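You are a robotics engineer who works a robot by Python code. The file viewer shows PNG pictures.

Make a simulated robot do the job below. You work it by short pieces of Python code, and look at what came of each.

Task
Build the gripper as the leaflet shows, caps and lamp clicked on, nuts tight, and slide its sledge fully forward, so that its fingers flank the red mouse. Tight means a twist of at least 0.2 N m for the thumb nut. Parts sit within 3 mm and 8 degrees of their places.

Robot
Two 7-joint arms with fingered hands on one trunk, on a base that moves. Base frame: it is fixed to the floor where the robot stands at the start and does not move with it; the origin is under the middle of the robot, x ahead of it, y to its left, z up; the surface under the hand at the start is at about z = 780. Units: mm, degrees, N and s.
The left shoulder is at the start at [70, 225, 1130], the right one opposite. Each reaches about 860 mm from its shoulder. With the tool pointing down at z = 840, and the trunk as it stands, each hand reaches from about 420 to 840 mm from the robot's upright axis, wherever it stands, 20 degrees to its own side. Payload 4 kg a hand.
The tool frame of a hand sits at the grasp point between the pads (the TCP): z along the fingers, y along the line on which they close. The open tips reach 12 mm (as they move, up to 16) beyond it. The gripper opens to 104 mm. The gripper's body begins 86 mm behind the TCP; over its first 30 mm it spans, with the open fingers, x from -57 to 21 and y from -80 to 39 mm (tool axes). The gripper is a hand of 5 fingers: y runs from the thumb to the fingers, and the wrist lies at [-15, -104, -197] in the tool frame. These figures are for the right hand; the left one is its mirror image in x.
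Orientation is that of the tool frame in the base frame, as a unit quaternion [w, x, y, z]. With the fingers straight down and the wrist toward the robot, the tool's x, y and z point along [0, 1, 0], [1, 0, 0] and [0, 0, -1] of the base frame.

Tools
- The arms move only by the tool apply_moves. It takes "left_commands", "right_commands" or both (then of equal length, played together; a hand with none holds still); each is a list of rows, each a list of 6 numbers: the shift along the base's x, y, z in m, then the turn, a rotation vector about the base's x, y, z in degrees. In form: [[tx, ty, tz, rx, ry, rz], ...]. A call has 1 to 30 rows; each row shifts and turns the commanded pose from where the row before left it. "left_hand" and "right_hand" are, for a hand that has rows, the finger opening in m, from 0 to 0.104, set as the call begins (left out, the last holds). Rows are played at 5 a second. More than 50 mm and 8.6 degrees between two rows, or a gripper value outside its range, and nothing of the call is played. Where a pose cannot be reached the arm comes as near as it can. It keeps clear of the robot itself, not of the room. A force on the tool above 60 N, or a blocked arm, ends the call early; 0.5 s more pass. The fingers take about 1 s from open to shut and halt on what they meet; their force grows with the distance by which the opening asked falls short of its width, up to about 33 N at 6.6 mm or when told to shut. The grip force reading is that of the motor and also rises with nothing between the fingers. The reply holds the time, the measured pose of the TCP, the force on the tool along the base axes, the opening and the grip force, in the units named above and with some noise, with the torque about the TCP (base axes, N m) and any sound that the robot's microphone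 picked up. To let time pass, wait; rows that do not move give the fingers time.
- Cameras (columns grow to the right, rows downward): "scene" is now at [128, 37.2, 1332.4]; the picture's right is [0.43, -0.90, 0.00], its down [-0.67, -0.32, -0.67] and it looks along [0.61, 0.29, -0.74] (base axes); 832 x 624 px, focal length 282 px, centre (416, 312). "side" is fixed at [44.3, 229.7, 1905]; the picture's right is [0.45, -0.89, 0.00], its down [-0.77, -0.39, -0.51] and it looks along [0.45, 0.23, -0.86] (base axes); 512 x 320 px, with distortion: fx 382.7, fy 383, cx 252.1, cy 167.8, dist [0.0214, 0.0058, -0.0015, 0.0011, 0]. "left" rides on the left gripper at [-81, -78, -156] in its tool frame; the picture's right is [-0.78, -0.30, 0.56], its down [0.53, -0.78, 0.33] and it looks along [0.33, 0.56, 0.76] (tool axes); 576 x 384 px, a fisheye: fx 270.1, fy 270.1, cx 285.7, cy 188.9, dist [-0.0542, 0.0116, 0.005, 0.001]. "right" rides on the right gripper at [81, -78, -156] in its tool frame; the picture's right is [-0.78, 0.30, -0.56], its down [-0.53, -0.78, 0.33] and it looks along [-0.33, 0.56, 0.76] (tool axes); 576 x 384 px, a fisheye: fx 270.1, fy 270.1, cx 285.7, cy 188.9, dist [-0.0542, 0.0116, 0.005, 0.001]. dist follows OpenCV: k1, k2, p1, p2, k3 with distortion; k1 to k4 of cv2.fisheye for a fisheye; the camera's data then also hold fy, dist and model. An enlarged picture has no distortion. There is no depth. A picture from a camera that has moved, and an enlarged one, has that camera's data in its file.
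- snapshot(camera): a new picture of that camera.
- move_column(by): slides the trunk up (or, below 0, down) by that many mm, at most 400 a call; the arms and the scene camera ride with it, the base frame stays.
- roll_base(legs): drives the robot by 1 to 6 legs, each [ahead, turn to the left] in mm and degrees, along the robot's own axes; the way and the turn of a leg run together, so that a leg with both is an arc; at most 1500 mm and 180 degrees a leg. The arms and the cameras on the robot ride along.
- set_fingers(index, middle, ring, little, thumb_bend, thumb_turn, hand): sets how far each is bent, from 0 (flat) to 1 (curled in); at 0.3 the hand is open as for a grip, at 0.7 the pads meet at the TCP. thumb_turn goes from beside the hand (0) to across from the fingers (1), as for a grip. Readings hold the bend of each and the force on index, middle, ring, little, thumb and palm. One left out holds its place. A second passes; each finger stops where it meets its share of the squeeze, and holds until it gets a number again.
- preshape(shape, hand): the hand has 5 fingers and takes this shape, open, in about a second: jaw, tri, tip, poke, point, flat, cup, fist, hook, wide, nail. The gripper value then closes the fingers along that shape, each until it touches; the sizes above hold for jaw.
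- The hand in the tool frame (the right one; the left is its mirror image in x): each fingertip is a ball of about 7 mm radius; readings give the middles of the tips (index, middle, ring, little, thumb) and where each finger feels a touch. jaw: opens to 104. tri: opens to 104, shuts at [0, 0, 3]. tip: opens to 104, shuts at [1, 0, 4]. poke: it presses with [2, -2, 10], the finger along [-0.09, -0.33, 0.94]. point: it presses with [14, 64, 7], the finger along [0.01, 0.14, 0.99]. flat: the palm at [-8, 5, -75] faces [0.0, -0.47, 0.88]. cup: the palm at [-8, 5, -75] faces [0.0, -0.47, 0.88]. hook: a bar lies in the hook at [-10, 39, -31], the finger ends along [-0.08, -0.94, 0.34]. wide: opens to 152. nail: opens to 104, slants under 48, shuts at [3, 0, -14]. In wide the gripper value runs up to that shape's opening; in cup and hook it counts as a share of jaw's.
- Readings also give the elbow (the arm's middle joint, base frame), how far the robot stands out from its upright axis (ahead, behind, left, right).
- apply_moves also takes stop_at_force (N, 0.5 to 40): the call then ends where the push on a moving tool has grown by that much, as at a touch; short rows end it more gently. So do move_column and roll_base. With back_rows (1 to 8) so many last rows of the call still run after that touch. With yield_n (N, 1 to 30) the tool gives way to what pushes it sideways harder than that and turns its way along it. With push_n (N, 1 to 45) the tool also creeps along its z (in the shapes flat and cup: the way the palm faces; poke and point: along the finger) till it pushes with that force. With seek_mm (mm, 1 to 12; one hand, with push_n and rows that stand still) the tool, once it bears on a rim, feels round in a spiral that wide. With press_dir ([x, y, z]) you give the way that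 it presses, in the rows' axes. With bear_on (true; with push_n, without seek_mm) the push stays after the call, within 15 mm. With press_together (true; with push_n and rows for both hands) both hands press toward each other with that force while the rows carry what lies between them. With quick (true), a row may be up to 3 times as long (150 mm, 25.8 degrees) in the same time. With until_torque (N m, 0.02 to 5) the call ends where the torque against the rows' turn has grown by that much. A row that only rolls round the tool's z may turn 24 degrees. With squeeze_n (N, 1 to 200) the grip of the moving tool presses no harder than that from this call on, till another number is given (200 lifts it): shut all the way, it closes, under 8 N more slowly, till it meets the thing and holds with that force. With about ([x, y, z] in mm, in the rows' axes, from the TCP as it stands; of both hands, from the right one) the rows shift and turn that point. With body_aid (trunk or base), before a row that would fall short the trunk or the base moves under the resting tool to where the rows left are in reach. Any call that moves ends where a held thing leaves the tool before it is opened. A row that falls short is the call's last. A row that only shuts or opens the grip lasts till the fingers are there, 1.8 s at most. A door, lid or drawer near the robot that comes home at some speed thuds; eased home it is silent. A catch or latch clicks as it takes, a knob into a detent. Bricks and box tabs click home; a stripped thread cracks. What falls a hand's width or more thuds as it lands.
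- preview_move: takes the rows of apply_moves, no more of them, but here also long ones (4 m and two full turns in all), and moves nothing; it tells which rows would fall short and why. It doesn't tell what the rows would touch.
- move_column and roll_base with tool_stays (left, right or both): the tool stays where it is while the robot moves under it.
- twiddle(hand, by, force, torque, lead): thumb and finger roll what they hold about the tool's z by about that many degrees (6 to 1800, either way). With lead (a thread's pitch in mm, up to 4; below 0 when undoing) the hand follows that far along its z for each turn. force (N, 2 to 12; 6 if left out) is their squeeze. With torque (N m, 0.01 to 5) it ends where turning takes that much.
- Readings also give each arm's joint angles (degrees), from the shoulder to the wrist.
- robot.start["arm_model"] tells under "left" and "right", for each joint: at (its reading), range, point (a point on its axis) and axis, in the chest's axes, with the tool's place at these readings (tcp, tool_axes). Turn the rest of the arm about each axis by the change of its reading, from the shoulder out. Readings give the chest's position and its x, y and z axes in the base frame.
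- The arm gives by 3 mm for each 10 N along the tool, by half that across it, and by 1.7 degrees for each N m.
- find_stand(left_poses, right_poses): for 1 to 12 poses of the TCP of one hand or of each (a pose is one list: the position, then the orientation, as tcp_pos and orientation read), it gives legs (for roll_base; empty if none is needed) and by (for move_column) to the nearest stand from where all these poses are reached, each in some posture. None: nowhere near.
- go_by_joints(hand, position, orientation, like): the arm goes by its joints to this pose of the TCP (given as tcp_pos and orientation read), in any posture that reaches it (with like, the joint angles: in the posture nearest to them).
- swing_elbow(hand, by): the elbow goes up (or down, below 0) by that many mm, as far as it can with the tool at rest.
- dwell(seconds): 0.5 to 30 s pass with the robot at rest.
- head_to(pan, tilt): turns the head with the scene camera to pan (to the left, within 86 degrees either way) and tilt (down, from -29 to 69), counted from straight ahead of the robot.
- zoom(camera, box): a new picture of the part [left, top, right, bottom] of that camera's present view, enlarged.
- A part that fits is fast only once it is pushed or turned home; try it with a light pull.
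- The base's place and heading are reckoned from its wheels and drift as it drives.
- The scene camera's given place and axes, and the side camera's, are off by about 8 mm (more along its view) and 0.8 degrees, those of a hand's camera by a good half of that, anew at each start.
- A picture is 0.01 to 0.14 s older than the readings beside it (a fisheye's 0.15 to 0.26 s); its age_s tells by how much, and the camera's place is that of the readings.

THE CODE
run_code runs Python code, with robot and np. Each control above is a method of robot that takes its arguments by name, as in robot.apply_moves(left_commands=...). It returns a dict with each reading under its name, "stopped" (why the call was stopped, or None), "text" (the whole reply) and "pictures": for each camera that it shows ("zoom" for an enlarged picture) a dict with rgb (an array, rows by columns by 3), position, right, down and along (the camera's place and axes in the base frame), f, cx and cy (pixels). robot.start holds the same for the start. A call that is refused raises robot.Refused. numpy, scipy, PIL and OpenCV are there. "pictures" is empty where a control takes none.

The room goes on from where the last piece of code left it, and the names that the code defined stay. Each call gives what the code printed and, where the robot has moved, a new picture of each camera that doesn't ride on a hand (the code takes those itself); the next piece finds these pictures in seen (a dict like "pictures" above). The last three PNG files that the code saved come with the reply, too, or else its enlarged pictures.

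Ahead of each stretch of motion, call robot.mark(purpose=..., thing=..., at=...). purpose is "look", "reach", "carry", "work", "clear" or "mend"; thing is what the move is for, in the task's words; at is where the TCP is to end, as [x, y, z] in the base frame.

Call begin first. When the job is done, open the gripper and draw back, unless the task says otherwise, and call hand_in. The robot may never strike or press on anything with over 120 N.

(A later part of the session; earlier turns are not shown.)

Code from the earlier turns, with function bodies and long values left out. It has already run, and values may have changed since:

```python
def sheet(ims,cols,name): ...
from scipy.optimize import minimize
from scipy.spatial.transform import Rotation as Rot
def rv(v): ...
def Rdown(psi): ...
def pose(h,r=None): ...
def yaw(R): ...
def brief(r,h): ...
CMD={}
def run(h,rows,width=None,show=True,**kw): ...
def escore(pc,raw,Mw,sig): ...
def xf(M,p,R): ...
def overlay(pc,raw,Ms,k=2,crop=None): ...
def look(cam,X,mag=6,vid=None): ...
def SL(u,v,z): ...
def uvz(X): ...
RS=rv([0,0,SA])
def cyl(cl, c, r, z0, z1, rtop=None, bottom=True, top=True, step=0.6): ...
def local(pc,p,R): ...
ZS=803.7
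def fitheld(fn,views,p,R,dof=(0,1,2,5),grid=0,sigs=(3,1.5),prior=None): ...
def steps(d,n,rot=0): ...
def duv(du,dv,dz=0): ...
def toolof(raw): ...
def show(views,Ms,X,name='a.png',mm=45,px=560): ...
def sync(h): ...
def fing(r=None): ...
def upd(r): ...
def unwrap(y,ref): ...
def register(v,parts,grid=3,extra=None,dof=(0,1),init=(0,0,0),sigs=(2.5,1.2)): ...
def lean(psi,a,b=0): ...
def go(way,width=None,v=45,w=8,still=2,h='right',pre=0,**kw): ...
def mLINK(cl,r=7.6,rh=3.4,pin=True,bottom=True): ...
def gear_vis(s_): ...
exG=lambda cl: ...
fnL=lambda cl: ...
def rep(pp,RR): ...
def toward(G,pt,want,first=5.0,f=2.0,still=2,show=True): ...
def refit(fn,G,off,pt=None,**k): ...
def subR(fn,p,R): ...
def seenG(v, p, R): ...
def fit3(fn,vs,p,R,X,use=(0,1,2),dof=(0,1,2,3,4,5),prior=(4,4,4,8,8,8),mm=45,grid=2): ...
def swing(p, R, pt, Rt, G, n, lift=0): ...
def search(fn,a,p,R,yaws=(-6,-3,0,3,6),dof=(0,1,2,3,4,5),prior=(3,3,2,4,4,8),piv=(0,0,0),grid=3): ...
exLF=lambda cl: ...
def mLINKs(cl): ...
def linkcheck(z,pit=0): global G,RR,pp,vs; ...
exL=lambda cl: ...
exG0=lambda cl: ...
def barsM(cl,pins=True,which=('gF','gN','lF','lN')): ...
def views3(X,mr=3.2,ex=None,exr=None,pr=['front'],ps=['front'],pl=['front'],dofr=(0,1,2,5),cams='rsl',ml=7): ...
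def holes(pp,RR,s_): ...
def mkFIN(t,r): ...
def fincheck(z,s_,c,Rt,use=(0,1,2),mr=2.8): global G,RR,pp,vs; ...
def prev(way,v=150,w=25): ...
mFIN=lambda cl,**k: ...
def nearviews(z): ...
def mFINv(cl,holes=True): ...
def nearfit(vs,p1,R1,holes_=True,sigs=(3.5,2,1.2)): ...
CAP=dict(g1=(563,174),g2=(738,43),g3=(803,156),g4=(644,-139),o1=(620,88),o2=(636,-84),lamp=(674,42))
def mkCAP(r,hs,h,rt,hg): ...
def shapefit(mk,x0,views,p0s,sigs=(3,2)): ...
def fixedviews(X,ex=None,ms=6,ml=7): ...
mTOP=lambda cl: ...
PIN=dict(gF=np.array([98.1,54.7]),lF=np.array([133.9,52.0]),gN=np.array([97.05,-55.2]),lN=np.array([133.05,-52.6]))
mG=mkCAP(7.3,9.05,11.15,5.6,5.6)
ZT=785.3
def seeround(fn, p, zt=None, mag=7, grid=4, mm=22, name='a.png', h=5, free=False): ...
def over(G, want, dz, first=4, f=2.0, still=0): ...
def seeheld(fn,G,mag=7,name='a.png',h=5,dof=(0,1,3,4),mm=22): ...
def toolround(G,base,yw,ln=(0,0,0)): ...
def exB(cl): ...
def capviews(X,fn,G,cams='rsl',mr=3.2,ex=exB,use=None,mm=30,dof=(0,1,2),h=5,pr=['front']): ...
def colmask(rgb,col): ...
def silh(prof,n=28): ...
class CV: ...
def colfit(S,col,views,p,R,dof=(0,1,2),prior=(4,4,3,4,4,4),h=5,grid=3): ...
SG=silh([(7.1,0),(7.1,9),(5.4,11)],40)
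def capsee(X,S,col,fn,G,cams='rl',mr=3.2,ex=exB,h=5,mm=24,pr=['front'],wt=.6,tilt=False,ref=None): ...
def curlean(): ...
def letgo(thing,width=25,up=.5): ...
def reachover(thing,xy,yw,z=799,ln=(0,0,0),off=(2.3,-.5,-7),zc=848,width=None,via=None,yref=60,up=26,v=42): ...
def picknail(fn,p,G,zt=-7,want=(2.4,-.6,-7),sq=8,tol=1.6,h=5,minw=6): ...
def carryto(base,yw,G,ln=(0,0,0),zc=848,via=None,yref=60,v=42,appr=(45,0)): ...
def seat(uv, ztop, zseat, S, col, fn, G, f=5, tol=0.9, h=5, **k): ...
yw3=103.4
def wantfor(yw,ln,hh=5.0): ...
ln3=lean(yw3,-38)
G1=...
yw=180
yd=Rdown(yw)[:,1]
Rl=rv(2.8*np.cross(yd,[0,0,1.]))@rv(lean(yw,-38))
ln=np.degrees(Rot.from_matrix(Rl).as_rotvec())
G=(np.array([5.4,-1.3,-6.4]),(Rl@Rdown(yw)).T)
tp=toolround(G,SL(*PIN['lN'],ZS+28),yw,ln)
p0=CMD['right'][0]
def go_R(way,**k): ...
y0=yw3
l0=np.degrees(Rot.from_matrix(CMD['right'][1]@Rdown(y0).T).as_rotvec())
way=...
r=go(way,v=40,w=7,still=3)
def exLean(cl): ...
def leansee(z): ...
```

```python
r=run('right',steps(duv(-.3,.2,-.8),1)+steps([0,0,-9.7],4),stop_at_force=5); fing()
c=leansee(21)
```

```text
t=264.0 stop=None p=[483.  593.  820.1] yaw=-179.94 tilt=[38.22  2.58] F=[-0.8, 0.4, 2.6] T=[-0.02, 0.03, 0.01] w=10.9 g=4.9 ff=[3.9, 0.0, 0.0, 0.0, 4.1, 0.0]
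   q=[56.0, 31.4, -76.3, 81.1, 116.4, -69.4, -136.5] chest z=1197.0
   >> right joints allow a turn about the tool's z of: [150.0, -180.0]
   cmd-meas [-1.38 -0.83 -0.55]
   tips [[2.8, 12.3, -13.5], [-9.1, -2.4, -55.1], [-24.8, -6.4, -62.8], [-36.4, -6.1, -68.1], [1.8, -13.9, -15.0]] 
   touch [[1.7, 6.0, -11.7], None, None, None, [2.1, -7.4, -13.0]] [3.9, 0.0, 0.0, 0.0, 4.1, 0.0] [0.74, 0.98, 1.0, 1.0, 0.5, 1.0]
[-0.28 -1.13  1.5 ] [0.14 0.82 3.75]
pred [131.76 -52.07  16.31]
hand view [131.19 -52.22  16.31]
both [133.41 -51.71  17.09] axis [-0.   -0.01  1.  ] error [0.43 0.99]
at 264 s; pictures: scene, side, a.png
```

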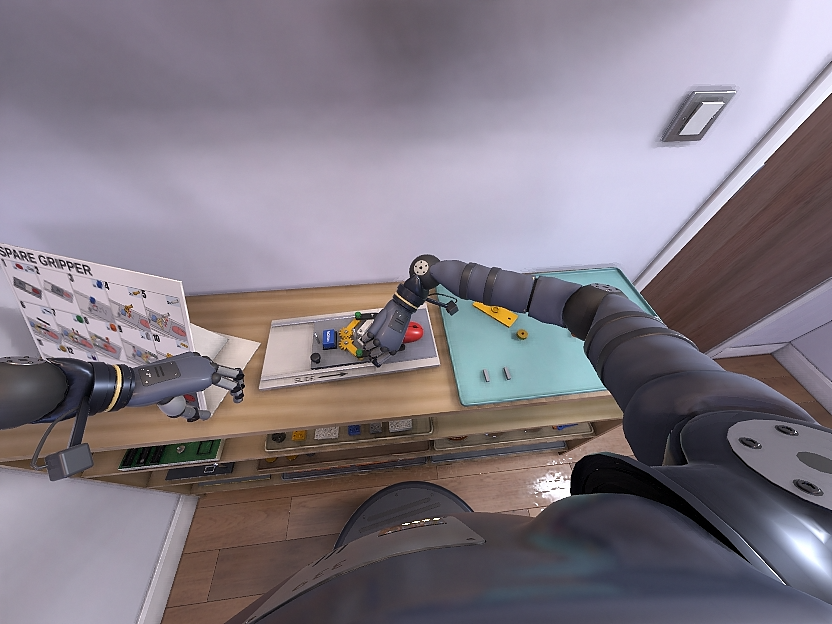

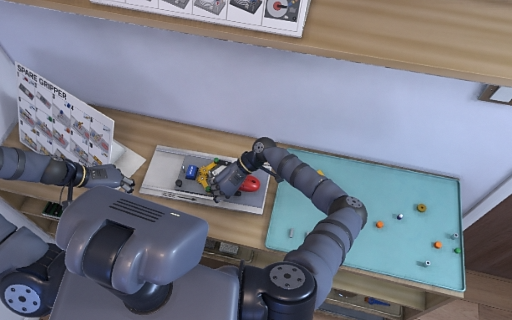

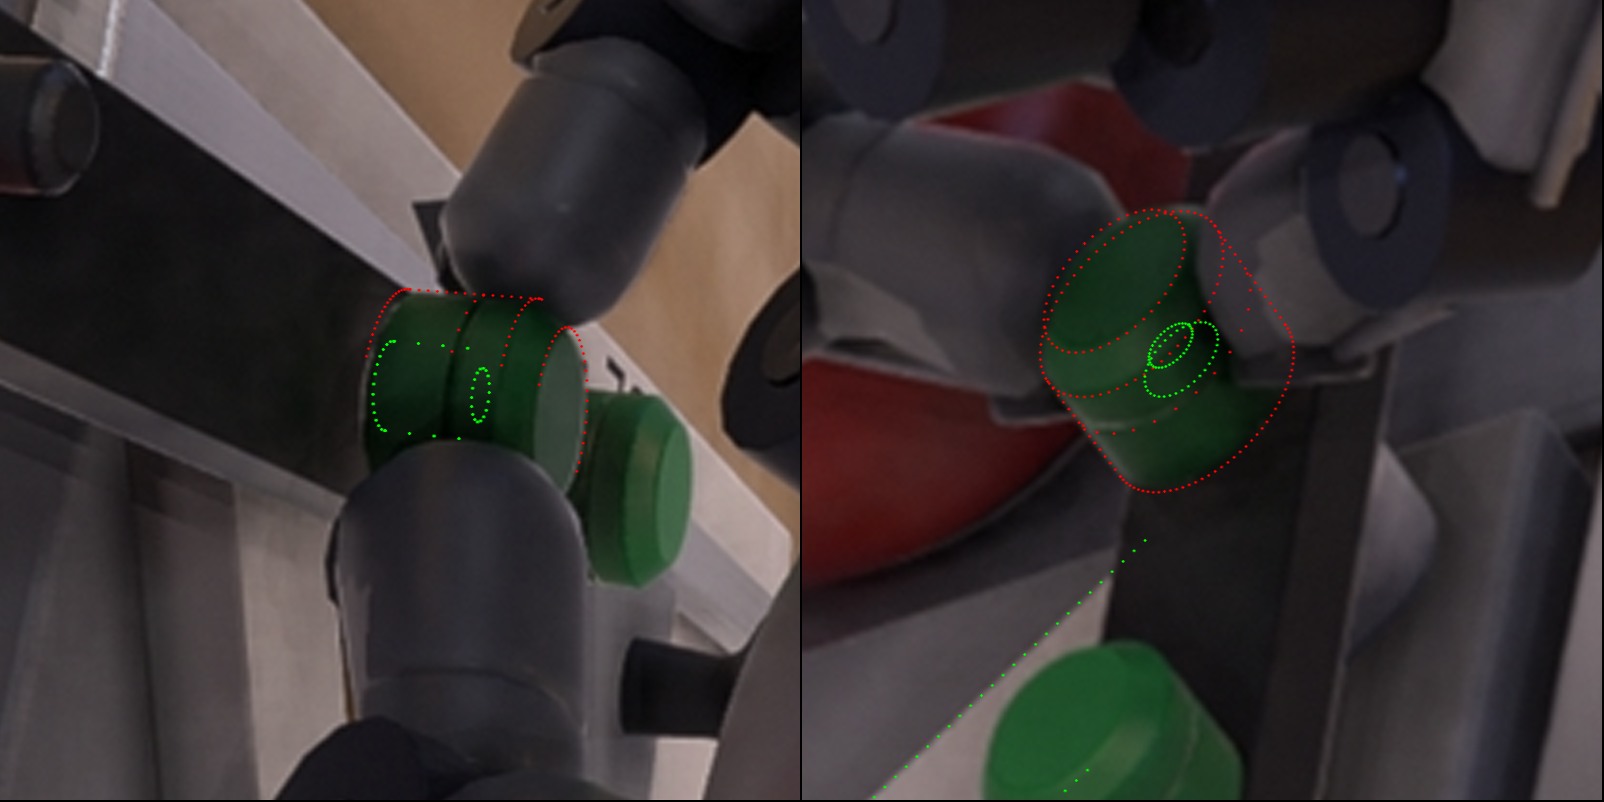

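```python
r=run('right',steps([0,0,-2.4],2)+[[0]*6],stop_at_force=4); fing()
c=leansee(21)
```

```text
t=264.7 stop=None p=[483.6 591.4 819.5] yaw=-179.79 tilt=[38.22  2.63] F=[-0.5, -0.1, 6.1] T=[-0.08, -0.01, 0.0] w=10.1 g=7.5 ff=[7.9, 0.1, 0.1, 0.0, 10.9, 0.1]
   q=[55.9, 31.4, -76.2, 81.0, 116.4, -69.4, -136.7] chest z=1197.0
   >> right joints allow a turn about the tool's z of: [150.0, -180.0]
   >> heard: snap
   cmd-meas [-1.98  0.77 -2.35]
   tips [[2.8, 12.3, -13.5], [-8.5, -2.2, -58.1], [-24.7, -4.2, -64.3], [-37.0, -4.5, -70.1], [1.7, -13.5, -15.7]] 
   touch [[2.3, 7.0, -10.2], None, None, None, [4.8, -8.6, -9.8]] [7.9, 0.1, 0.1, 0.0, 10.9, 0.1] [0.74, 1.0, 1.0, 1.0, 0.5, 1.0]
[-0.   -1.36  2.3 ] [-0.12  1.24  3.75]
pred [132.49 -52.03  15.1 ]
hand view [132.39 -52.29  15.94]
both [132.95 -52.38  16.1 ] axis [-0.02 -0.01  1.  ] error [-0.03  0.33]
at 265 s; pictures: scene, side, a.png
```

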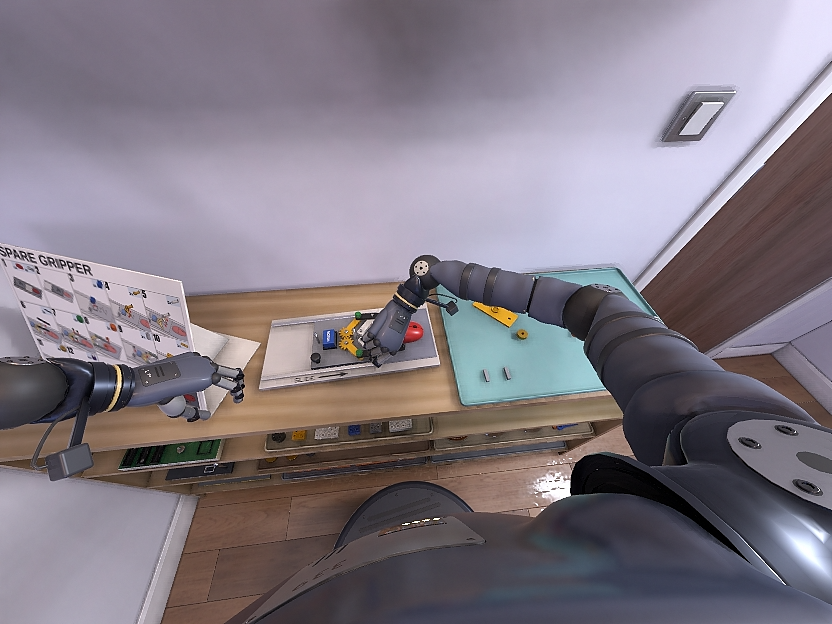

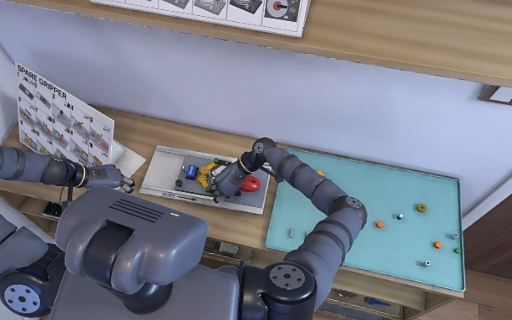

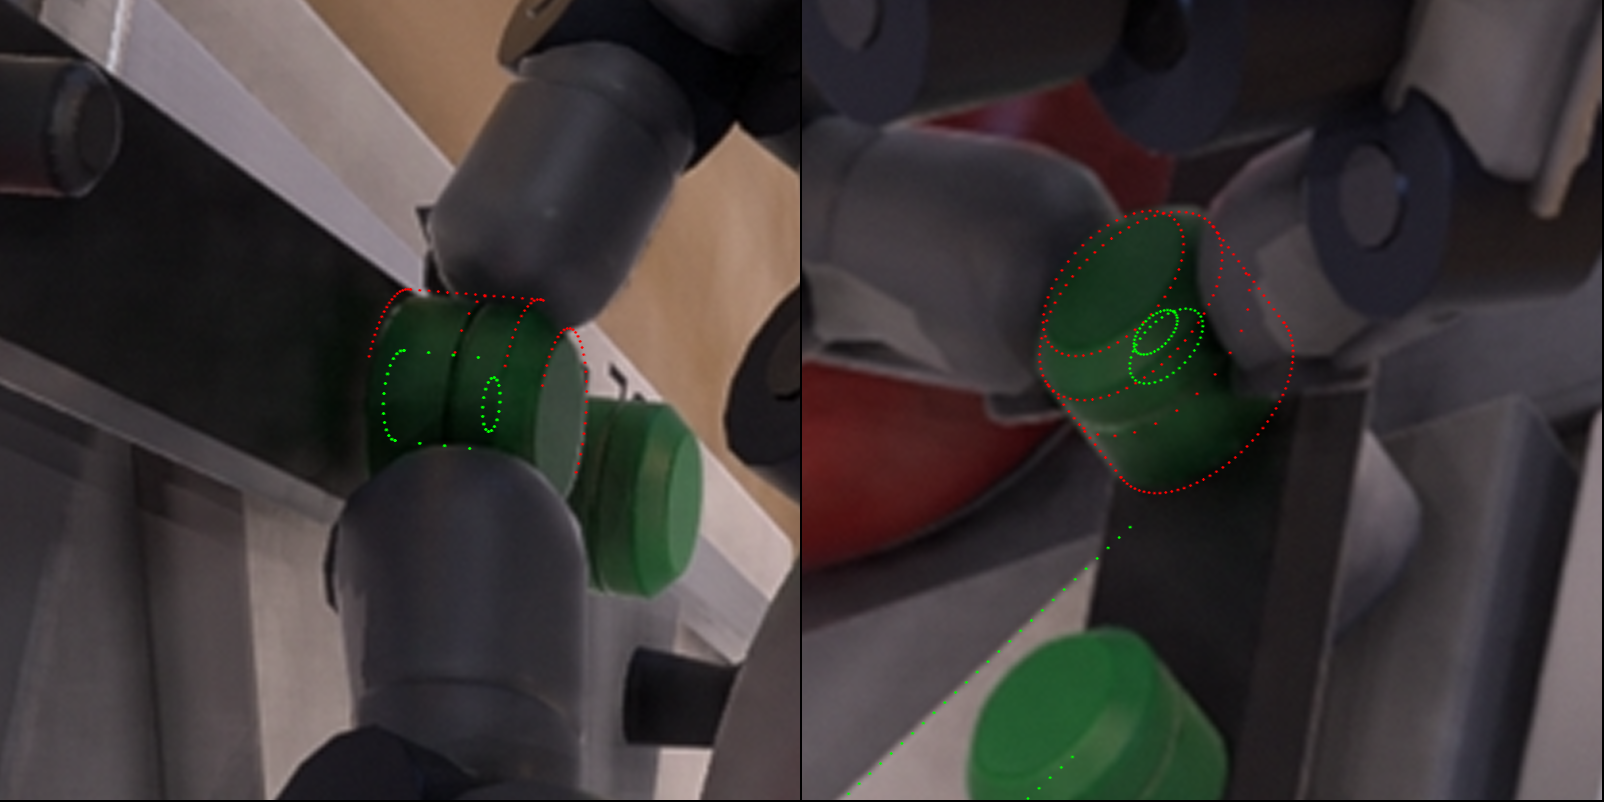

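```python
PIN['lN']=np.array([133.0,-52.4])
if letgo('third green cap',up=2.2):
    sync('right'); p0=CMD['right'][0]; y0,l0=curlean(); y0=unwrap(y0,180)
    yw=-35; tgt=np.r_[CAP['g4'],ZT+11+7-7+4.5]-2.6*Rdown(yw)[:,0]+np.r_[-1.5,2,0]; tgt[2]=ZT+11-7+13
    robot.mark(purpose='reach',thing='fourth green cap',at=[float(x) for x in tgt-[0,0,14]])
    r=run('right',steps([0,0,24],2),show=False); p0=CMD['right'][0]
    way=[(p0+[14,-70,16],y0-16,lean(y0-16,-33)),((560,230,862),75,lean(75,-14)),(tgt+[-22,42,40],yw+10),(tgt,yw)]
    r=go(way,v=44,w=8,still=3,width=7); fing()
def seecol(S,col,fn,p,zt=None,mag=6,grid=5,h=5,mm=26,name='a.png'):
    a=look('right',p+[0,0,h],mag); tq,tR=toolof(a[1]); p=np.array(p,float)
    zavg=(tq[2]+pose('right')[0][2])/2
    p[2]=tq[2]-(zt if zt is not None else zavg-p[2])
    q,Q,c=colfit(S,col,[a],p,np.eye(3),dof=(0,1),prior=(20,20,3,4,4,4),h=h,grid=grid)
    G=(tR.T@(q-tq),tR.T); print('base in tool',G[0],'world',q,c); show([a],[xf(fn(local(a[0],q,Q)),q,Q)],q+[0,0,h],mm=mm,px=700,name=name); return q,G
if r: p,G=seecol(SG,'green',mG,np.r_[CAP['g4'],ZT]+[-1,2,0],mm=40,mag=4)
```

```text
opened 22.0 [0.1, 0.0, 0.0, 0.1, 0.0, 0.1] [-0.4, 0.5, -0.4] []
rows 33 wall 122
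t=273.8 stop=None p=[ 647.  -142.3  805.2] yaw=-34.97 tilt=[-0.    0.26] F=[0.5, -1.1, 1.5] T=[0.04, 0.0, -0.03] w=7.6 g=0.2 ff=[0.0, 0.1, 0.0, 0.1, 0.0, 0.0]
   q=[69.0, 95.3, -110.1, 74.9, 59.4, -26.1, 68.7] chest z=1193.9
   >> right joints allow a turn about the tool's z of: [100.0, -10.0]
   cmd-meas [-2.49  1.17 -2.9 ]
   tips [[3.9, 11.1, -14.4], [-8.9, -4.1, -46.7], [-24.3, -6.7, -55.8], [-36.8, -7.5, -61.3], [2.9, -10.2, -14.3]] 
   touch None [0.0, 0.1, 0.0, 0.1, 0.0, 0.0] [0.74, 0.93, 0.95, 0.96, 0.5, 1.0]
base in tool [ 3.17 -1.37 20.  ] world [ 646.65 -139.83  785.4 ] [0.95]
at 274 s; pictures: scene, side, a.png
```

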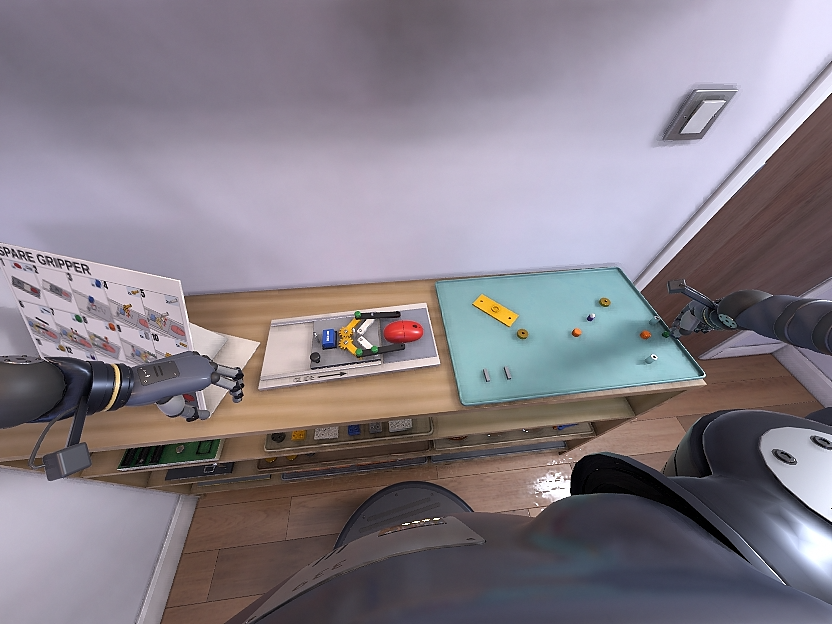

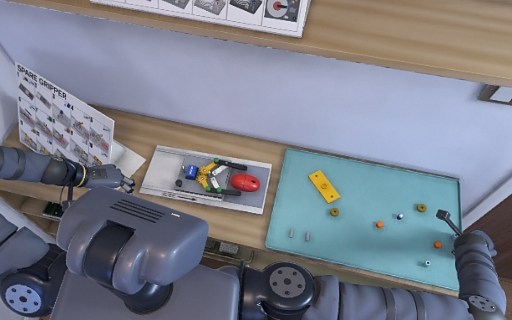

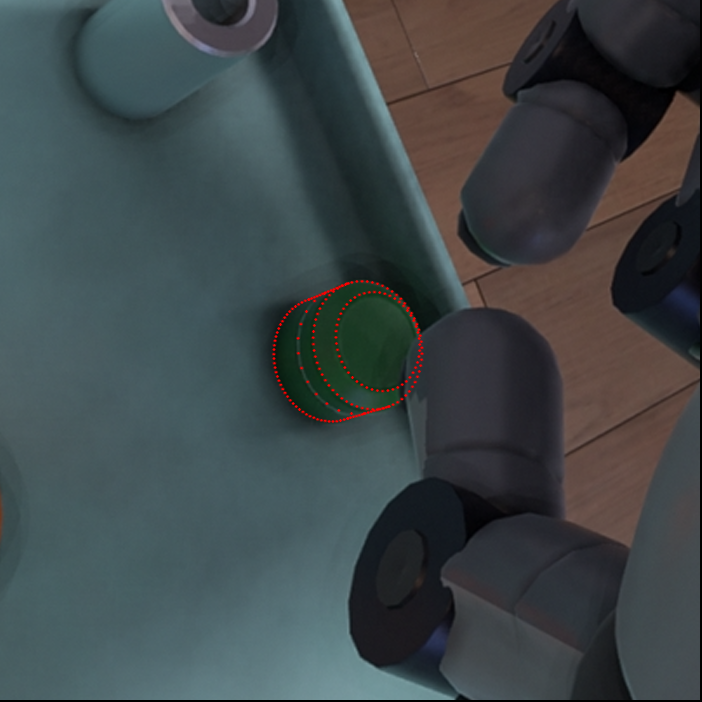

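```python
r=over(G,(3.1,0.2,0),G[0][2]-11+7-2.5,f=1.5)
r=run('right',[[0]*6]*3,push_n=2); fing()
p,G=seecol(SG,'green',mG,p,mm=30,mag=5,grid=2)
```

```text
shift [ -1.25   0.96 -20.  ] 13.496581059660905
t=274.9 stop=None p=[ 644.1 -140.1  791.1] yaw=-35.08 tilt=[-0.    0.26] F=[0.4, -0.8, -0.7] T=[-0.01, 0.01, -0.01] w=7.6 g=0.1 ff=[0.1, 0.0, 0.0, 0.0, 0.1, 0.0]
   q=[67.8, 93.8, -111.6, 73.9, 57.3, -24.2, 72.5] chest z=1193.9
   >> right joints allow a turn about the tool's z of: [100.0, -10.0]
   cmd-meas [-0.84 -0.07 -2.3 ]
t=275.9 stop=None p=[ 644.9 -141.   789.1] yaw=-34.87 tilt=[-0.    0.26] F=[0.0, -0.6, 1.3] T=[0.0, 0.06, 0.02] w=7.6 g=0.1 ff=[0.0, 0.0, 0.1, 0.0, 0.0, 0.0]
   q=[67.6, 93.5, -111.9, 73.5, 57.2, -23.8, 72.8] chest z=1193.9
   >> right joints allow a turn about the tool's z of: [100.0, -10.0]
   cmd-meas [-0.66 -0.84 -0.73]
   tips [[3.9, 11.1, -14.4], [-8.9, -4.1, -46.7], [-24.3, -6.7, -55.8], [-36.8, -7.5, -61.3], [2.9, -10.2, -14.3]] 
   touch None [0.0, 0.0, 0.1, 0.0, 0.0, 0.0] [0.74, 0.93, 0.95, 0.96, 0.5, 1.0]
base in tool [ 3.14 -0.49  3.34] world [ 645.63 -138.97  785.03] [0.63]
at 276 s; pictures: scene, side, a.png
```

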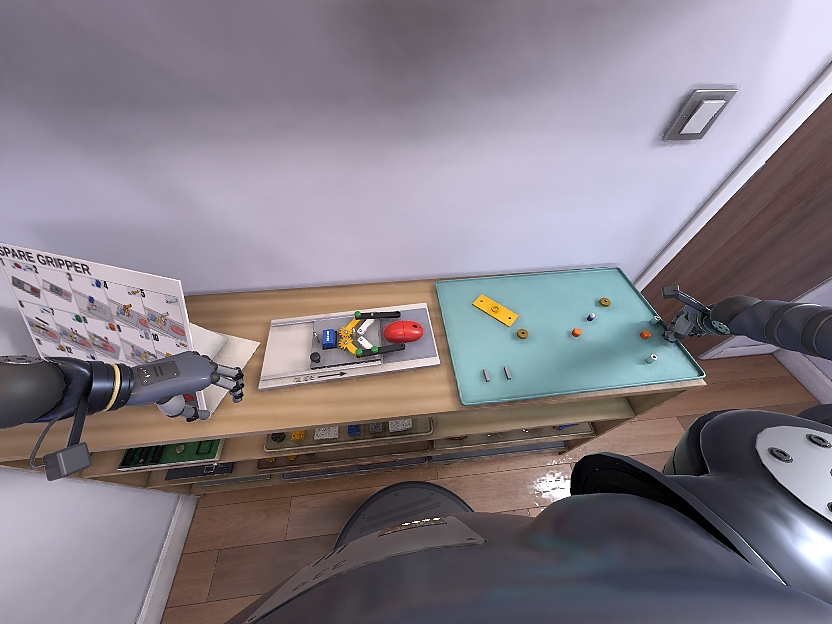

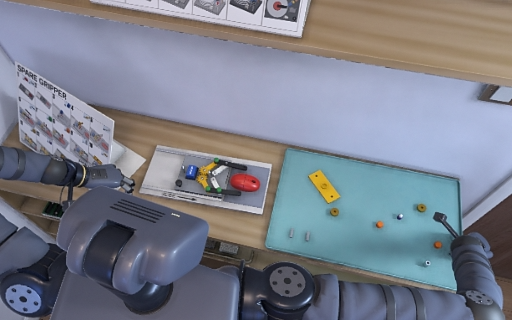

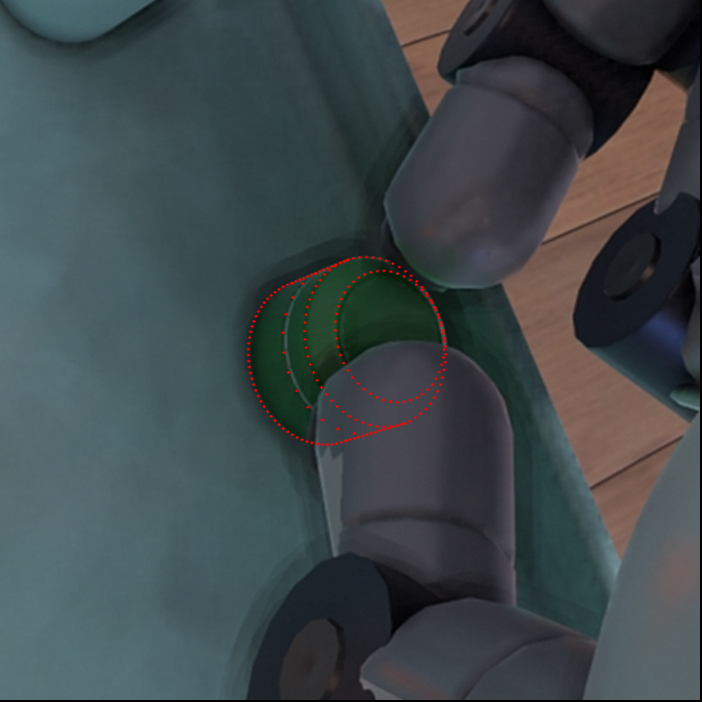

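```python
r=run('right',[[0]*6]*3,push_n=2.5); fing()
p,G=seecol(SG,'green',mG,p,mm=30,mag=5,grid=2)
```

```text
t=276.7 stop=None p=[ 646.  -141.2  787.4] yaw=-34.87 tilt=[-0.    0.26] F=[-1.1, 0.1, 2.0] T=[0.04, 0.01, 0.01] w=8.2 g=0.0 ff=[1.2, 0.0, 0.0, 0.1, 1.2, 0.0]
   q=[67.4, 93.2, -112.0, 73.2, 57.1, -23.5, 73.2] chest z=1194.0
   >> right joints allow a turn about the tool's z of: [100.0, -10.0]
   cmd-meas [-0.72  0.12 -0.34]
   tips [[3.9, 11.1, -14.4], [-8.9, -4.1, -46.7], [-24.3, -6.7, -55.8], [-36.8, -7.5, -61.3], [2.9, -10.2, -14.3]] 
   touch [[2.8, 6.5, -8.5], None, None, None, [1.6, -5.8, -6.5]] [1.2, 0.0, 0.0, 0.1, 1.2, 0.0] [0.74, 0.93, 0.95, 0.96, 0.5, 1.0]
base in tool [ 2.93 -0.45  2.19] world [ 646.58 -138.42  784.86] [0.66]
at 277 s; pictures: scene, side, a.png
```

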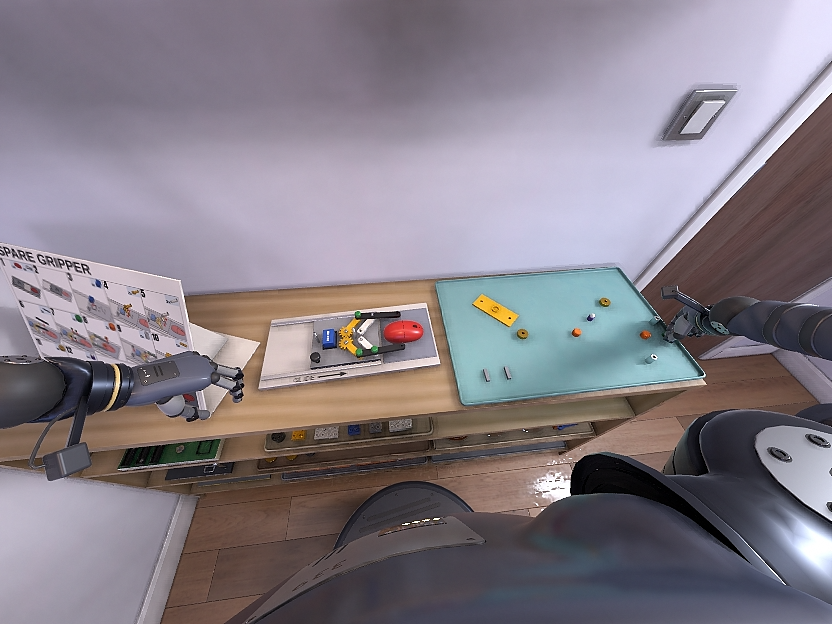

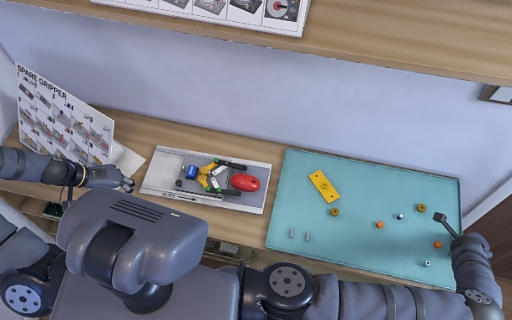

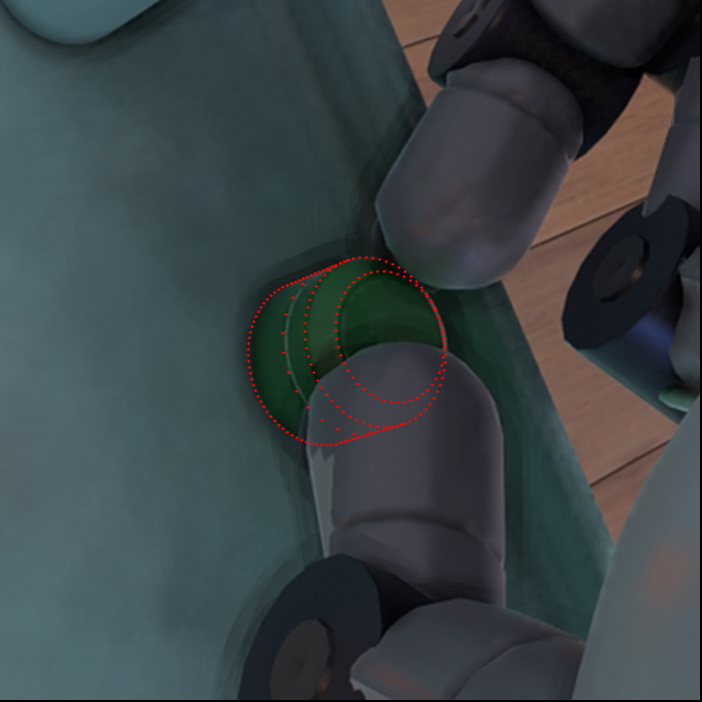

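```python
d=-44*CMD['right'][1][:,1]; d[2]=0
robot.mark(purpose='work',thing='fourth green cap',at=[float(x) for x in CMD['right'][0]+d])
rows=[[float(x) for x in np.r_[d*w/1000,0,0,0]] for w in(.06,.14,.2,.2,.2,.14,.06)]+[[0]*6]
r=run('right',rows,push_n=2); fing()
p,G=seecol(SG,'green',mG,p+d,mm=45,mag=3.5,grid=4)
```

```text
t=278.9 stop=None p=[ 609.8 -116.6  786.8] yaw=-35.08 tilt=[-0.    0.26] F=[-0.9, -0.2, 2.4] T=[0.02, -0.02, -0.01] w=8.1 g=0.2 ff=[2.3, 0.0, 0.0, 0.0, 1.6, 0.0]
   q=[67.5, 98.7, -112.8, 85.2, 42.5, -27.3, 87.3] chest z=1193.9
   >> right joints allow a turn about the tool's z of: [130.0, -20.0]
   cmd-meas [-0.83  0.01  0.84]
   tips [[3.6, 10.4, -13.0], [-8.9, -4.1, -46.7], [-24.3, -6.7, -55.8], [-36.8, -7.5, -61.3], [3.5, -12.3, -14.7]] 
   touch [[3.3, 6.3, -7.1], None, None, None, [2.3, -6.3, -7.3]] [2.3, 0.0, 0.0, 0.0, 1.6, 0.0] [0.74, 0.93, 0.95, 0.96, 0.5, 1.0]
base in tool [ 2.65 -0.66  2.35] world [ 609.94 -114.04  785.28] [0.63]
at 279 s; pictures: scene, side, a.png
```

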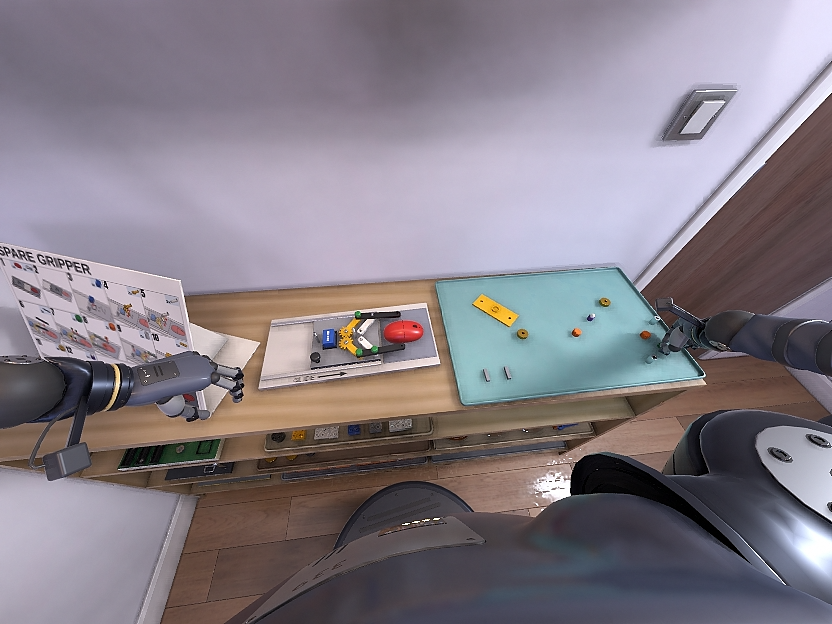

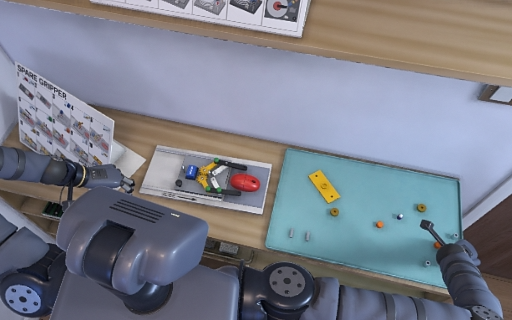

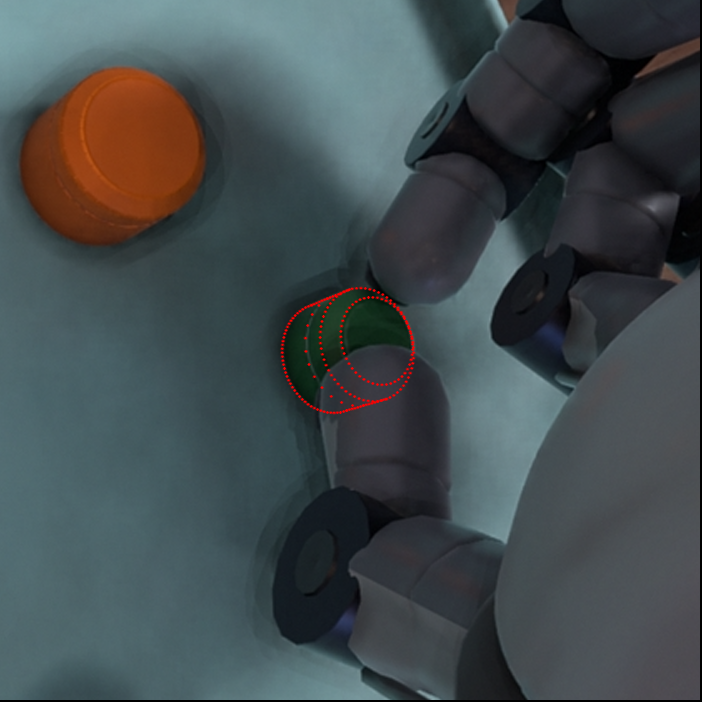

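```python
robot.mark(purpose='reach',thing='fourth green cap',at=[float(x) for x in CMD['right'][0]-[0,0,9]])
R=CMD['right'][1]; arm=-(R@G[0]); arm[2]=0; d=rv([0,0,14])@arm-arm
r=run('right',steps(d+[0,0,1.0],2,14),width=22,show=False); print(r['right_gripper_width'])
G=picknail(mG,p,(G[0]+[0,0,1.0],G[1]))
if G:
    robot.mark(purpose='carry',thing='fourth green cap',at=[float(x) for x in SL(*PIN['lF'],ZS+9)])
    r=run('right',steps([0,0,16],2)+[[0]*6]); fing(); G1=seeheld(mG,G)
```

```text
22.9
shift [ -0.03   0.23 -10.35] 7.351718534925684
t=280.9 stop=None p=[ 609.9 -115.5  780.1] yaw=-20.87 tilt=[-0.1   0.35] F=[0.1, -0.5, 0.1] T=[0.0, -0.04, 0.03] w=22.9 g=0.0 ff=[0.0, 0.1, 0.0, 0.1, 0.1, 0.0]
   q=[62.3, 98.4, -111.4, 81.5, 49.3, -13.8, 70.6] chest z=1193.9
   >> right joints allow a turn about the tool's z of: [140.0, 0.0]
   cmd-meas [-0.31 -1.01  1.19]
t=281.8 stop=None p=[ 610.5 -115.4  779.1] yaw=-20.87 tilt=[-0.1   0.35] F=[0.5, 0.0, 1.1] T=[-0.02, 0.04, -0.01] w=22.9 g=0.1 ff=[0.6, 0.0, 0.0, 0.0, 0.4, 0.0]
   q=[62.6, 98.0, -112.0, 81.1, 48.3, -13.5, 71.8] chest z=1193.9
   >> right joints allow a turn about the tool's z of: [140.0, 0.0]
   cmd-meas [-0.55 -0.53 -0.52]
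   tips [[2.5, 18.5, -12.8], [-8.9, -4.1, -46.7], [-24.3, -6.7, -55.8], [-36.8, -7.5, -61.3], [2.2, -19.2, -15.1]] 
   touch [[6.3, 13.9, -6.8], None, None, None, [1.4, -18.9, -6.5]] [0.6, 0.0, 0.0, 0.0, 0.4, 0.0] [0.72, 0.93, 0.95, 0.96, 0.5, 1.0]
base in tool [ 2.53 -1.39 -7.  ] world [ 609.59 -113.07  785.57] score 1.05
t=283.1 stop=None p=[ 610.7 -115.1  779. ] yaw=-21.03 tilt=[-0.04  0.25] F=[-0.3, 0.5, 2.1] T=[0.03, 0.01, 0.0] w=11.0 g=7.8 ff=[8.4, 0.0, 0.1, 0.0, 6.9, 0.0]
   q=[62.8, 98.0, -112.3, 81.1, 47.6, -13.5, 72.6] chest z=1193.9
   >> right joints allow a turn about the tool's z of: [140.0, 0.0]
   cmd-meas [-1.63  0.02 -2.31]
   tips [[2.4, 11.4, -14.1], [-7.5, -4.5, -52.7], [-25.2, -6.9, -59.7], [-36.1, -7.8, -65.5], [3.3, -14.2, -15.9]] 
   touch [[2.6, 7.9, -11.4], None, None, None, [2.7, -8.5, -12.7]] [8.4, 0.0, 0.1, 0.0, 6.9, 0.0] [0.74, 0.96, 0.98, 0.99, 0.5, 1.0]
t=284.1 stop=None p=[ 609.9 -115.5  792.7] yaw=-21.03 tilt=[-0.04  0.25] F=[-1.3, -0.3, 0.9] T=[-0.03, -0.01, -0.03] w=10.1 g=7.9 ff=[6.6, 0.0, 0.0, 0.0, 6.6, 0.1]
   q=[61.0, 100.1, -108.1, 83.1, 52.9, -15.3, 66.2] chest z=1193.9
   >> right joints allow a turn about the tool's z of: [140.0, 0.0]
   cmd-meas [-0.83  0.42 -0.01]
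   tips [[3.1, 11.6, -14.0], [-7.6, -3.4, -58.7], [-25.4, -5.7, -64.3], [-37.2, -5.5, -70.0], [2.7, -14.0, -15.0]] 
   touch [[3.2, 6.4, -12.8], None, None, None, [2.1, -8.1, -12.4]] [6.6, 0.0, 0.0, 0.0, 6.6, 0.1] [0.74, 1.0, 1.0, 1.0, 0.5, 1.0]
base in tool [ 1.93 -0.62 -7.  ] axis [0.02 0.01 1.  ] score 1.12
at 284 s; pictures: scene, side, a.png
```

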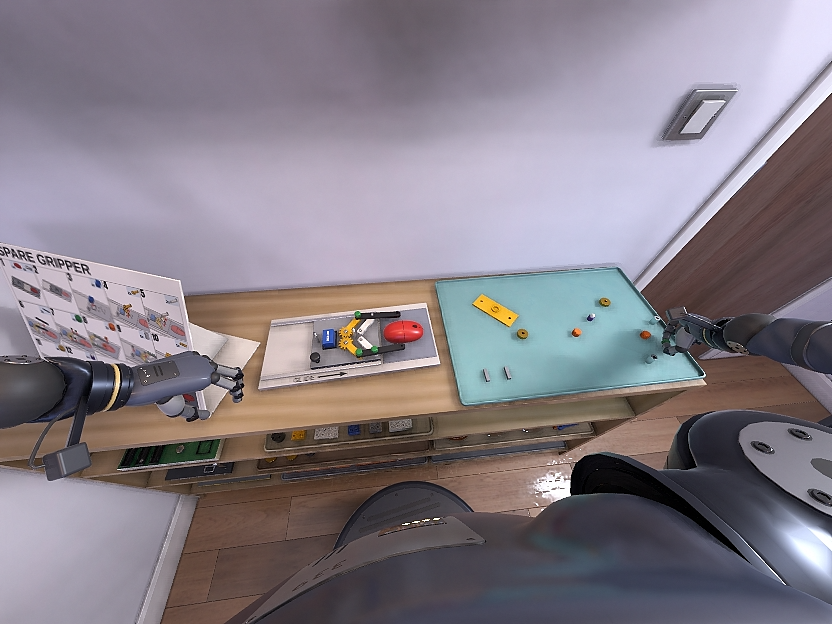

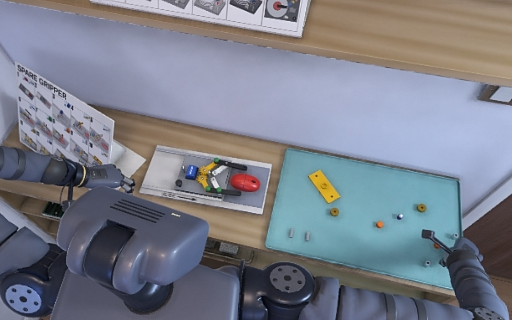

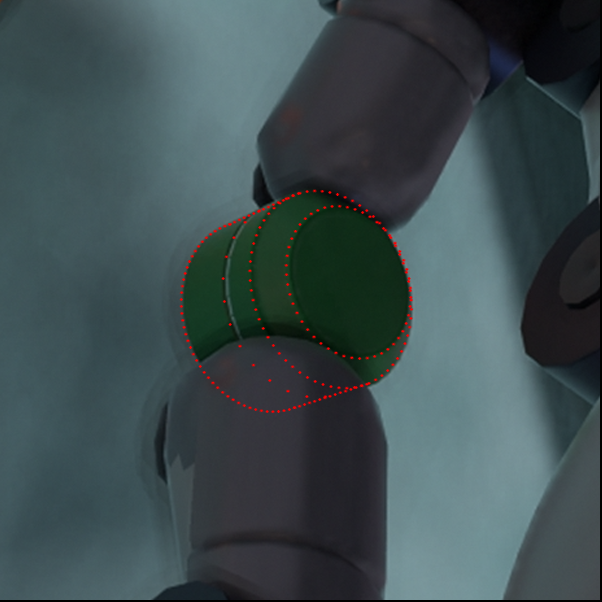

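```python
def seat(uv,ztop,zseat,S,col,fn,G,f=6,tol=.9,h=5,extra=3.2,**k):
    for it in range(3):
        c,Q,vs=capsee(SL(*uv,ZS+ztop+5),S,col,fn,G,h=h,**k); e=np.array(uv)-c[:2]; print('error',-e,'gap',round(c[2]-ztop,1))
        if np.linalg.norm(e)<tol: break
        if np.linalg.norm(e)>6 or it==2: return None
        n=np.linalg.norm(e); run('right',steps(duv(*(e*max(.55,(n-.6)/n)),-max(0,c[2]-ztop-2.2)),1)+[[0]*6]*2,show=False)
    dz=c[2]-zseat+extra
    r=run('right',steps(duv(*(e*.5),-.8),1)+steps([0,0,-(dz-.8)],int(np.ceil(dz/2.6))),stop_at_force=f); fing()
    c,Q,vs=capsee(SL(*uv,ZS+zseat+6),S,col,fn,G,h=h,**k); return r,c
G=(np.array([2.0,-.9,-7.]),Rdown(0).T)
r=carryto(SL(*PIN['lF'],ZS+27.5),25,G,via=[((602,90,846),-16),((600,330,848),6)],yref=0)
if r: res=seat(PIN['lF'],22.4,16.2,SG,'green',mG,G)
```

```text
rows 22 wall 97
t=288.6 stop=None p=[584.7 609.6 824. ] yaw=24.81 tilt=[ 0.07 -0.32] F=[-0.3, -0.6, -0.7] T=[0.0, 0.01, 0.01] w=10.1 g=7.9 ff=[7.1, 0.1, 0.1, 0.0, 7.2, 0.0]
   q=[73.2, 24.5, -99.0, 95.3, 34.4, -67.9, 84.1] chest z=1193.6
   >> right joints allow a turn about the tool's z of: [130.0, -50.0]
   cmd-meas [0.5  0.64 0.2 ]
   tips [[2.7, 10.7, -13.7], [-7.7, -2.2, -58.0], [-25.3, -4.2, -65.4], [-36.8, -6.4, -71.0], [2.7, -14.0, -15.0]] 
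   touch [[1.8, 6.6, -10.1], None, None, None, [2.9, -7.2, -13.1]] [7.1, 0.1, 0.1, 0.0, 7.2, 0.0] [0.74, 1.0, 1.0, 1.0, 0.5, 1.0]
reg [(array([-0.57,  0.82,  0.11]), 0.29), (array([-0.19,  1.29,  3.75]), 0.0)]
pred [134.34  50.39  24.79] hand view [133.94  50.51  24.79] [0.86]
all [133.96  50.62  24.67] [0.88, 0.7]
free [133.8   49.62  25.08] axis(uv) [0.01 0.12 0.99] [0.78, 0.56]
error [ 0.28 -1.16] gap 2.3
reg [(array([-0.29,  0.17,  0.66]), 0.48), (array([0.19, 1.02, 3.75]), 0.0)]
pred [134.24  51.61  24.42] hand view [133.87  51.79  24.42] [0.82]
all [133.46  51.4   25.16] [0.77, 0.82]
free [133.75  51.1   24.56] axis(uv) [0.01 0.12 0.99] [0.79, 0.6]
error [-0.21 -0.38] gap 2.8
t=290.8 stop=None p=[586.6 608.9 814.6] yaw=24.91 tilt=[ 0.17 -0.38] F=[0.1, -0.2, 2.5] T=[0.01, 0.0, 0.01] w=10.7 g=8.2 ff=[8.2, 0.0, 0.0, 0.0, 7.7, 0.0]
   q=[72.2, 24.2, -99.1, 94.0, 33.5, -67.0, 84.2] chest z=1193.4
   >> right joints allow a turn about the tool's z of: [120.0, -50.0]
   >> heard: snap
   cmd-meas [-0.62  1.61 -2.63]
   tips [[2.7, 10.7, -13.7], [-7.7, -2.2, -58.0], [-25.3, -4.2, -65.4], [-36.8, -6.4, -71.0], [2.7, -14.0, -15.0]] 
   touch [[2.2, 5.1, -10.8], None, None, None, [2.5, -7.4, -14.2]] [8.2, 0.0, 0.0, 0.0, 7.7, 0.0] [0.74, 1.0, 1.0, 1.0, 0.5, 1.0]
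reg [(array([0.2 , 0.54, 0.13]), 0.35), (array([0.16, 0.77, 3.75]), 0.0)]
pred [134.26  51.77  16.73] hand view [133.99  51.9   16.73] [1.0]
all [133.45  51.21  17.81] [0.82, 0.72]
free [133.49  51.16  17.3 ] axis(uv) [0.04 0.07 1.  ] [0.85, 0.57]
at 291 s; pictures: scene, side, a.png
```

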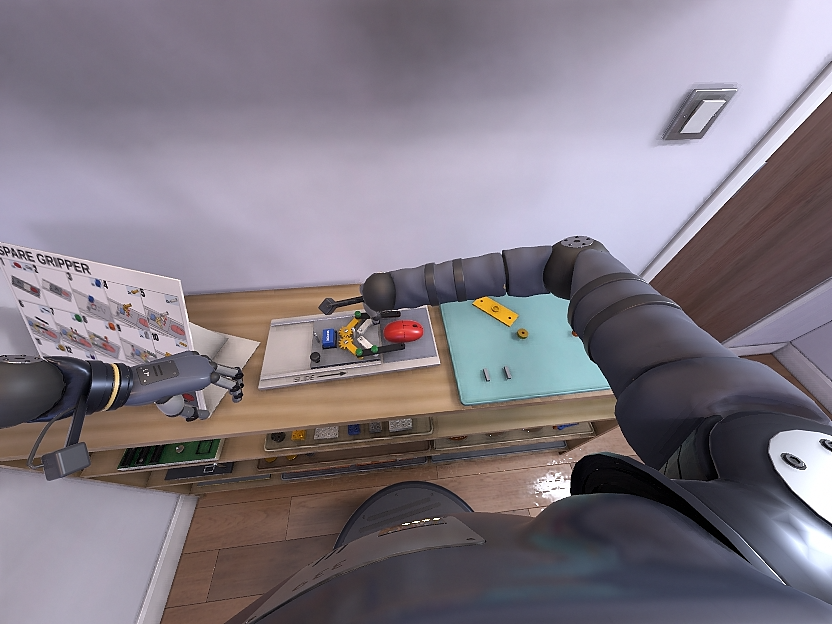

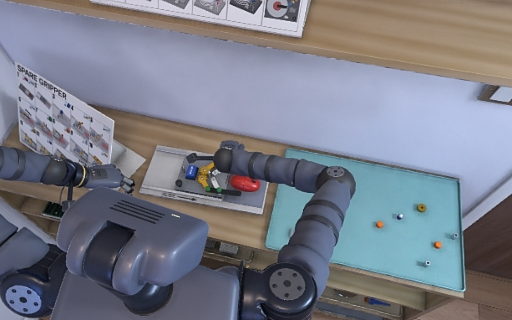

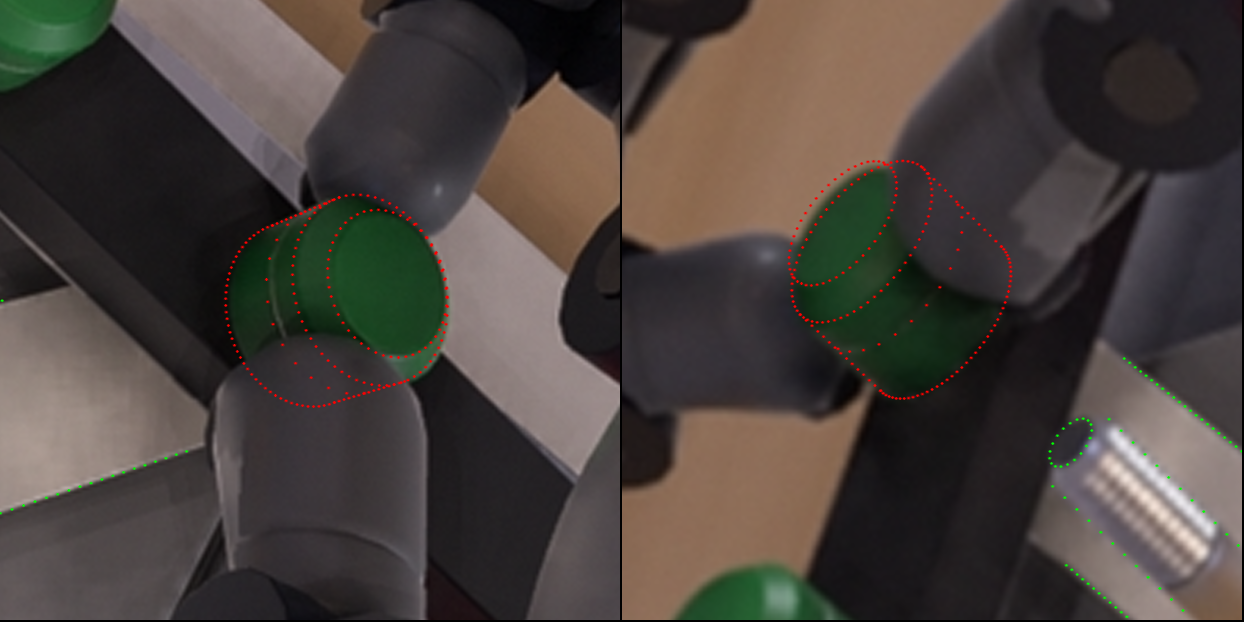

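```python
CAP['o1']=(621.5,88.5)
if letgo('fourth green cap',up=1.2):
    r=reachover('first orange cap',CAP['o1'],12,z=820,off=(.5,0,12.3-19.3))
    if r:
        r=upd(robot.preshape(shape='tip',hand='right')); brief(r,'right'); fing()
        a=look('right',np.r_[CAP['o1'],792],7); b=look('scene',np.r_[CAP['o1'],792],14)
        x0=np.array([9,12,14,7.3,8.]); ps=[fitheld(mkCAP(*x0),[v],np.r_[CAP['o1'],785.3],np.eye(3),dof=(0,1),grid=6,sigs=(4,2.5))[0] for v in(a,b)]
        xo,ps=shapefit(mkCAP,x0,[a,b],ps); print(xo,ps); mO=mkCAP(*xo)
        ims=[overlay(v[0],v[1],[xf(mO(v[0]['position']-p),p,np.eye(3))],k=k,crop=(p+[0,0,6],250)) for v,p,k in zip((a,b),ps,(2,3))]; sheet(ims,2,'a.png')
        v2=fixedviews(SL(150,0,ZS+16),ms=5,ml=4.6); sheet([v[1]['rgb'] for v in v2],2,'b.png')
```

```text
opened 22.7 [0.0, 0.0, 0.0, 0.0, 0.0, 0.0] [0.2, -0.2, -0.1] []
rows 18 wall 99
t=295.4 stop=None p=[623.4  87.3 817.3] yaw=12.09 tilt=[0.31 0.2 ] F=[-0.8, -0.5, -0.1] T=[-0.01, -0.03, -0.01] w=25.5 g=0.1 ff=[0.0, 0.1, 0.0, 0.1, 0.0, 0.0]
   q=[65.9, 97.2, -101.9, 104.1, 52.6, -22.1, 44.6] chest z=1191.8
   >> right joints allow a turn about the tool's z of: [150.0, 0.0]
   cmd-meas [-1.8   0.71  2.7 ]
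t=296.3 stop=None p=[623.3  87.2 817.1] yaw=12.09 tilt=[0.31 0.2 ] F=[0.2, -0.1, -0.3] T=[-0.01, -0.02, 0.01] w=91.3 g=0.1 ff=[0.0, 0.0, 0.0, 0.0, 0.1, 0.1]
   q=[65.9, 97.2, -102.0, 104.1, 52.5, -22.1, 44.7] chest z=1191.8
   tips [[-0.3, 57.1, 3.8], [-8.3, -3.9, -47.2], [-25.3, -6.9, -55.2], [-35.7, -8.0, -62.1], [1.0, -59.0, 2.6]] 
   touch None [0.0, 0.0, 0.0, 0.0, 0.1, 0.1] [0.32, 0.93, 0.95, 0.96, 0.35, 0.98]
[ 9.47 12.05 14.57  7.67  8.05] [array([618.2 ,  91.12, 785.3 ]), array([620.98,  88.77, 785.3 ])]
[array([ 1.24, -0.4 ,  1.55]), array([-0.05,  0.82,  3.75])]
at 297 s; pictures: scene, side, a.png, b.png
```

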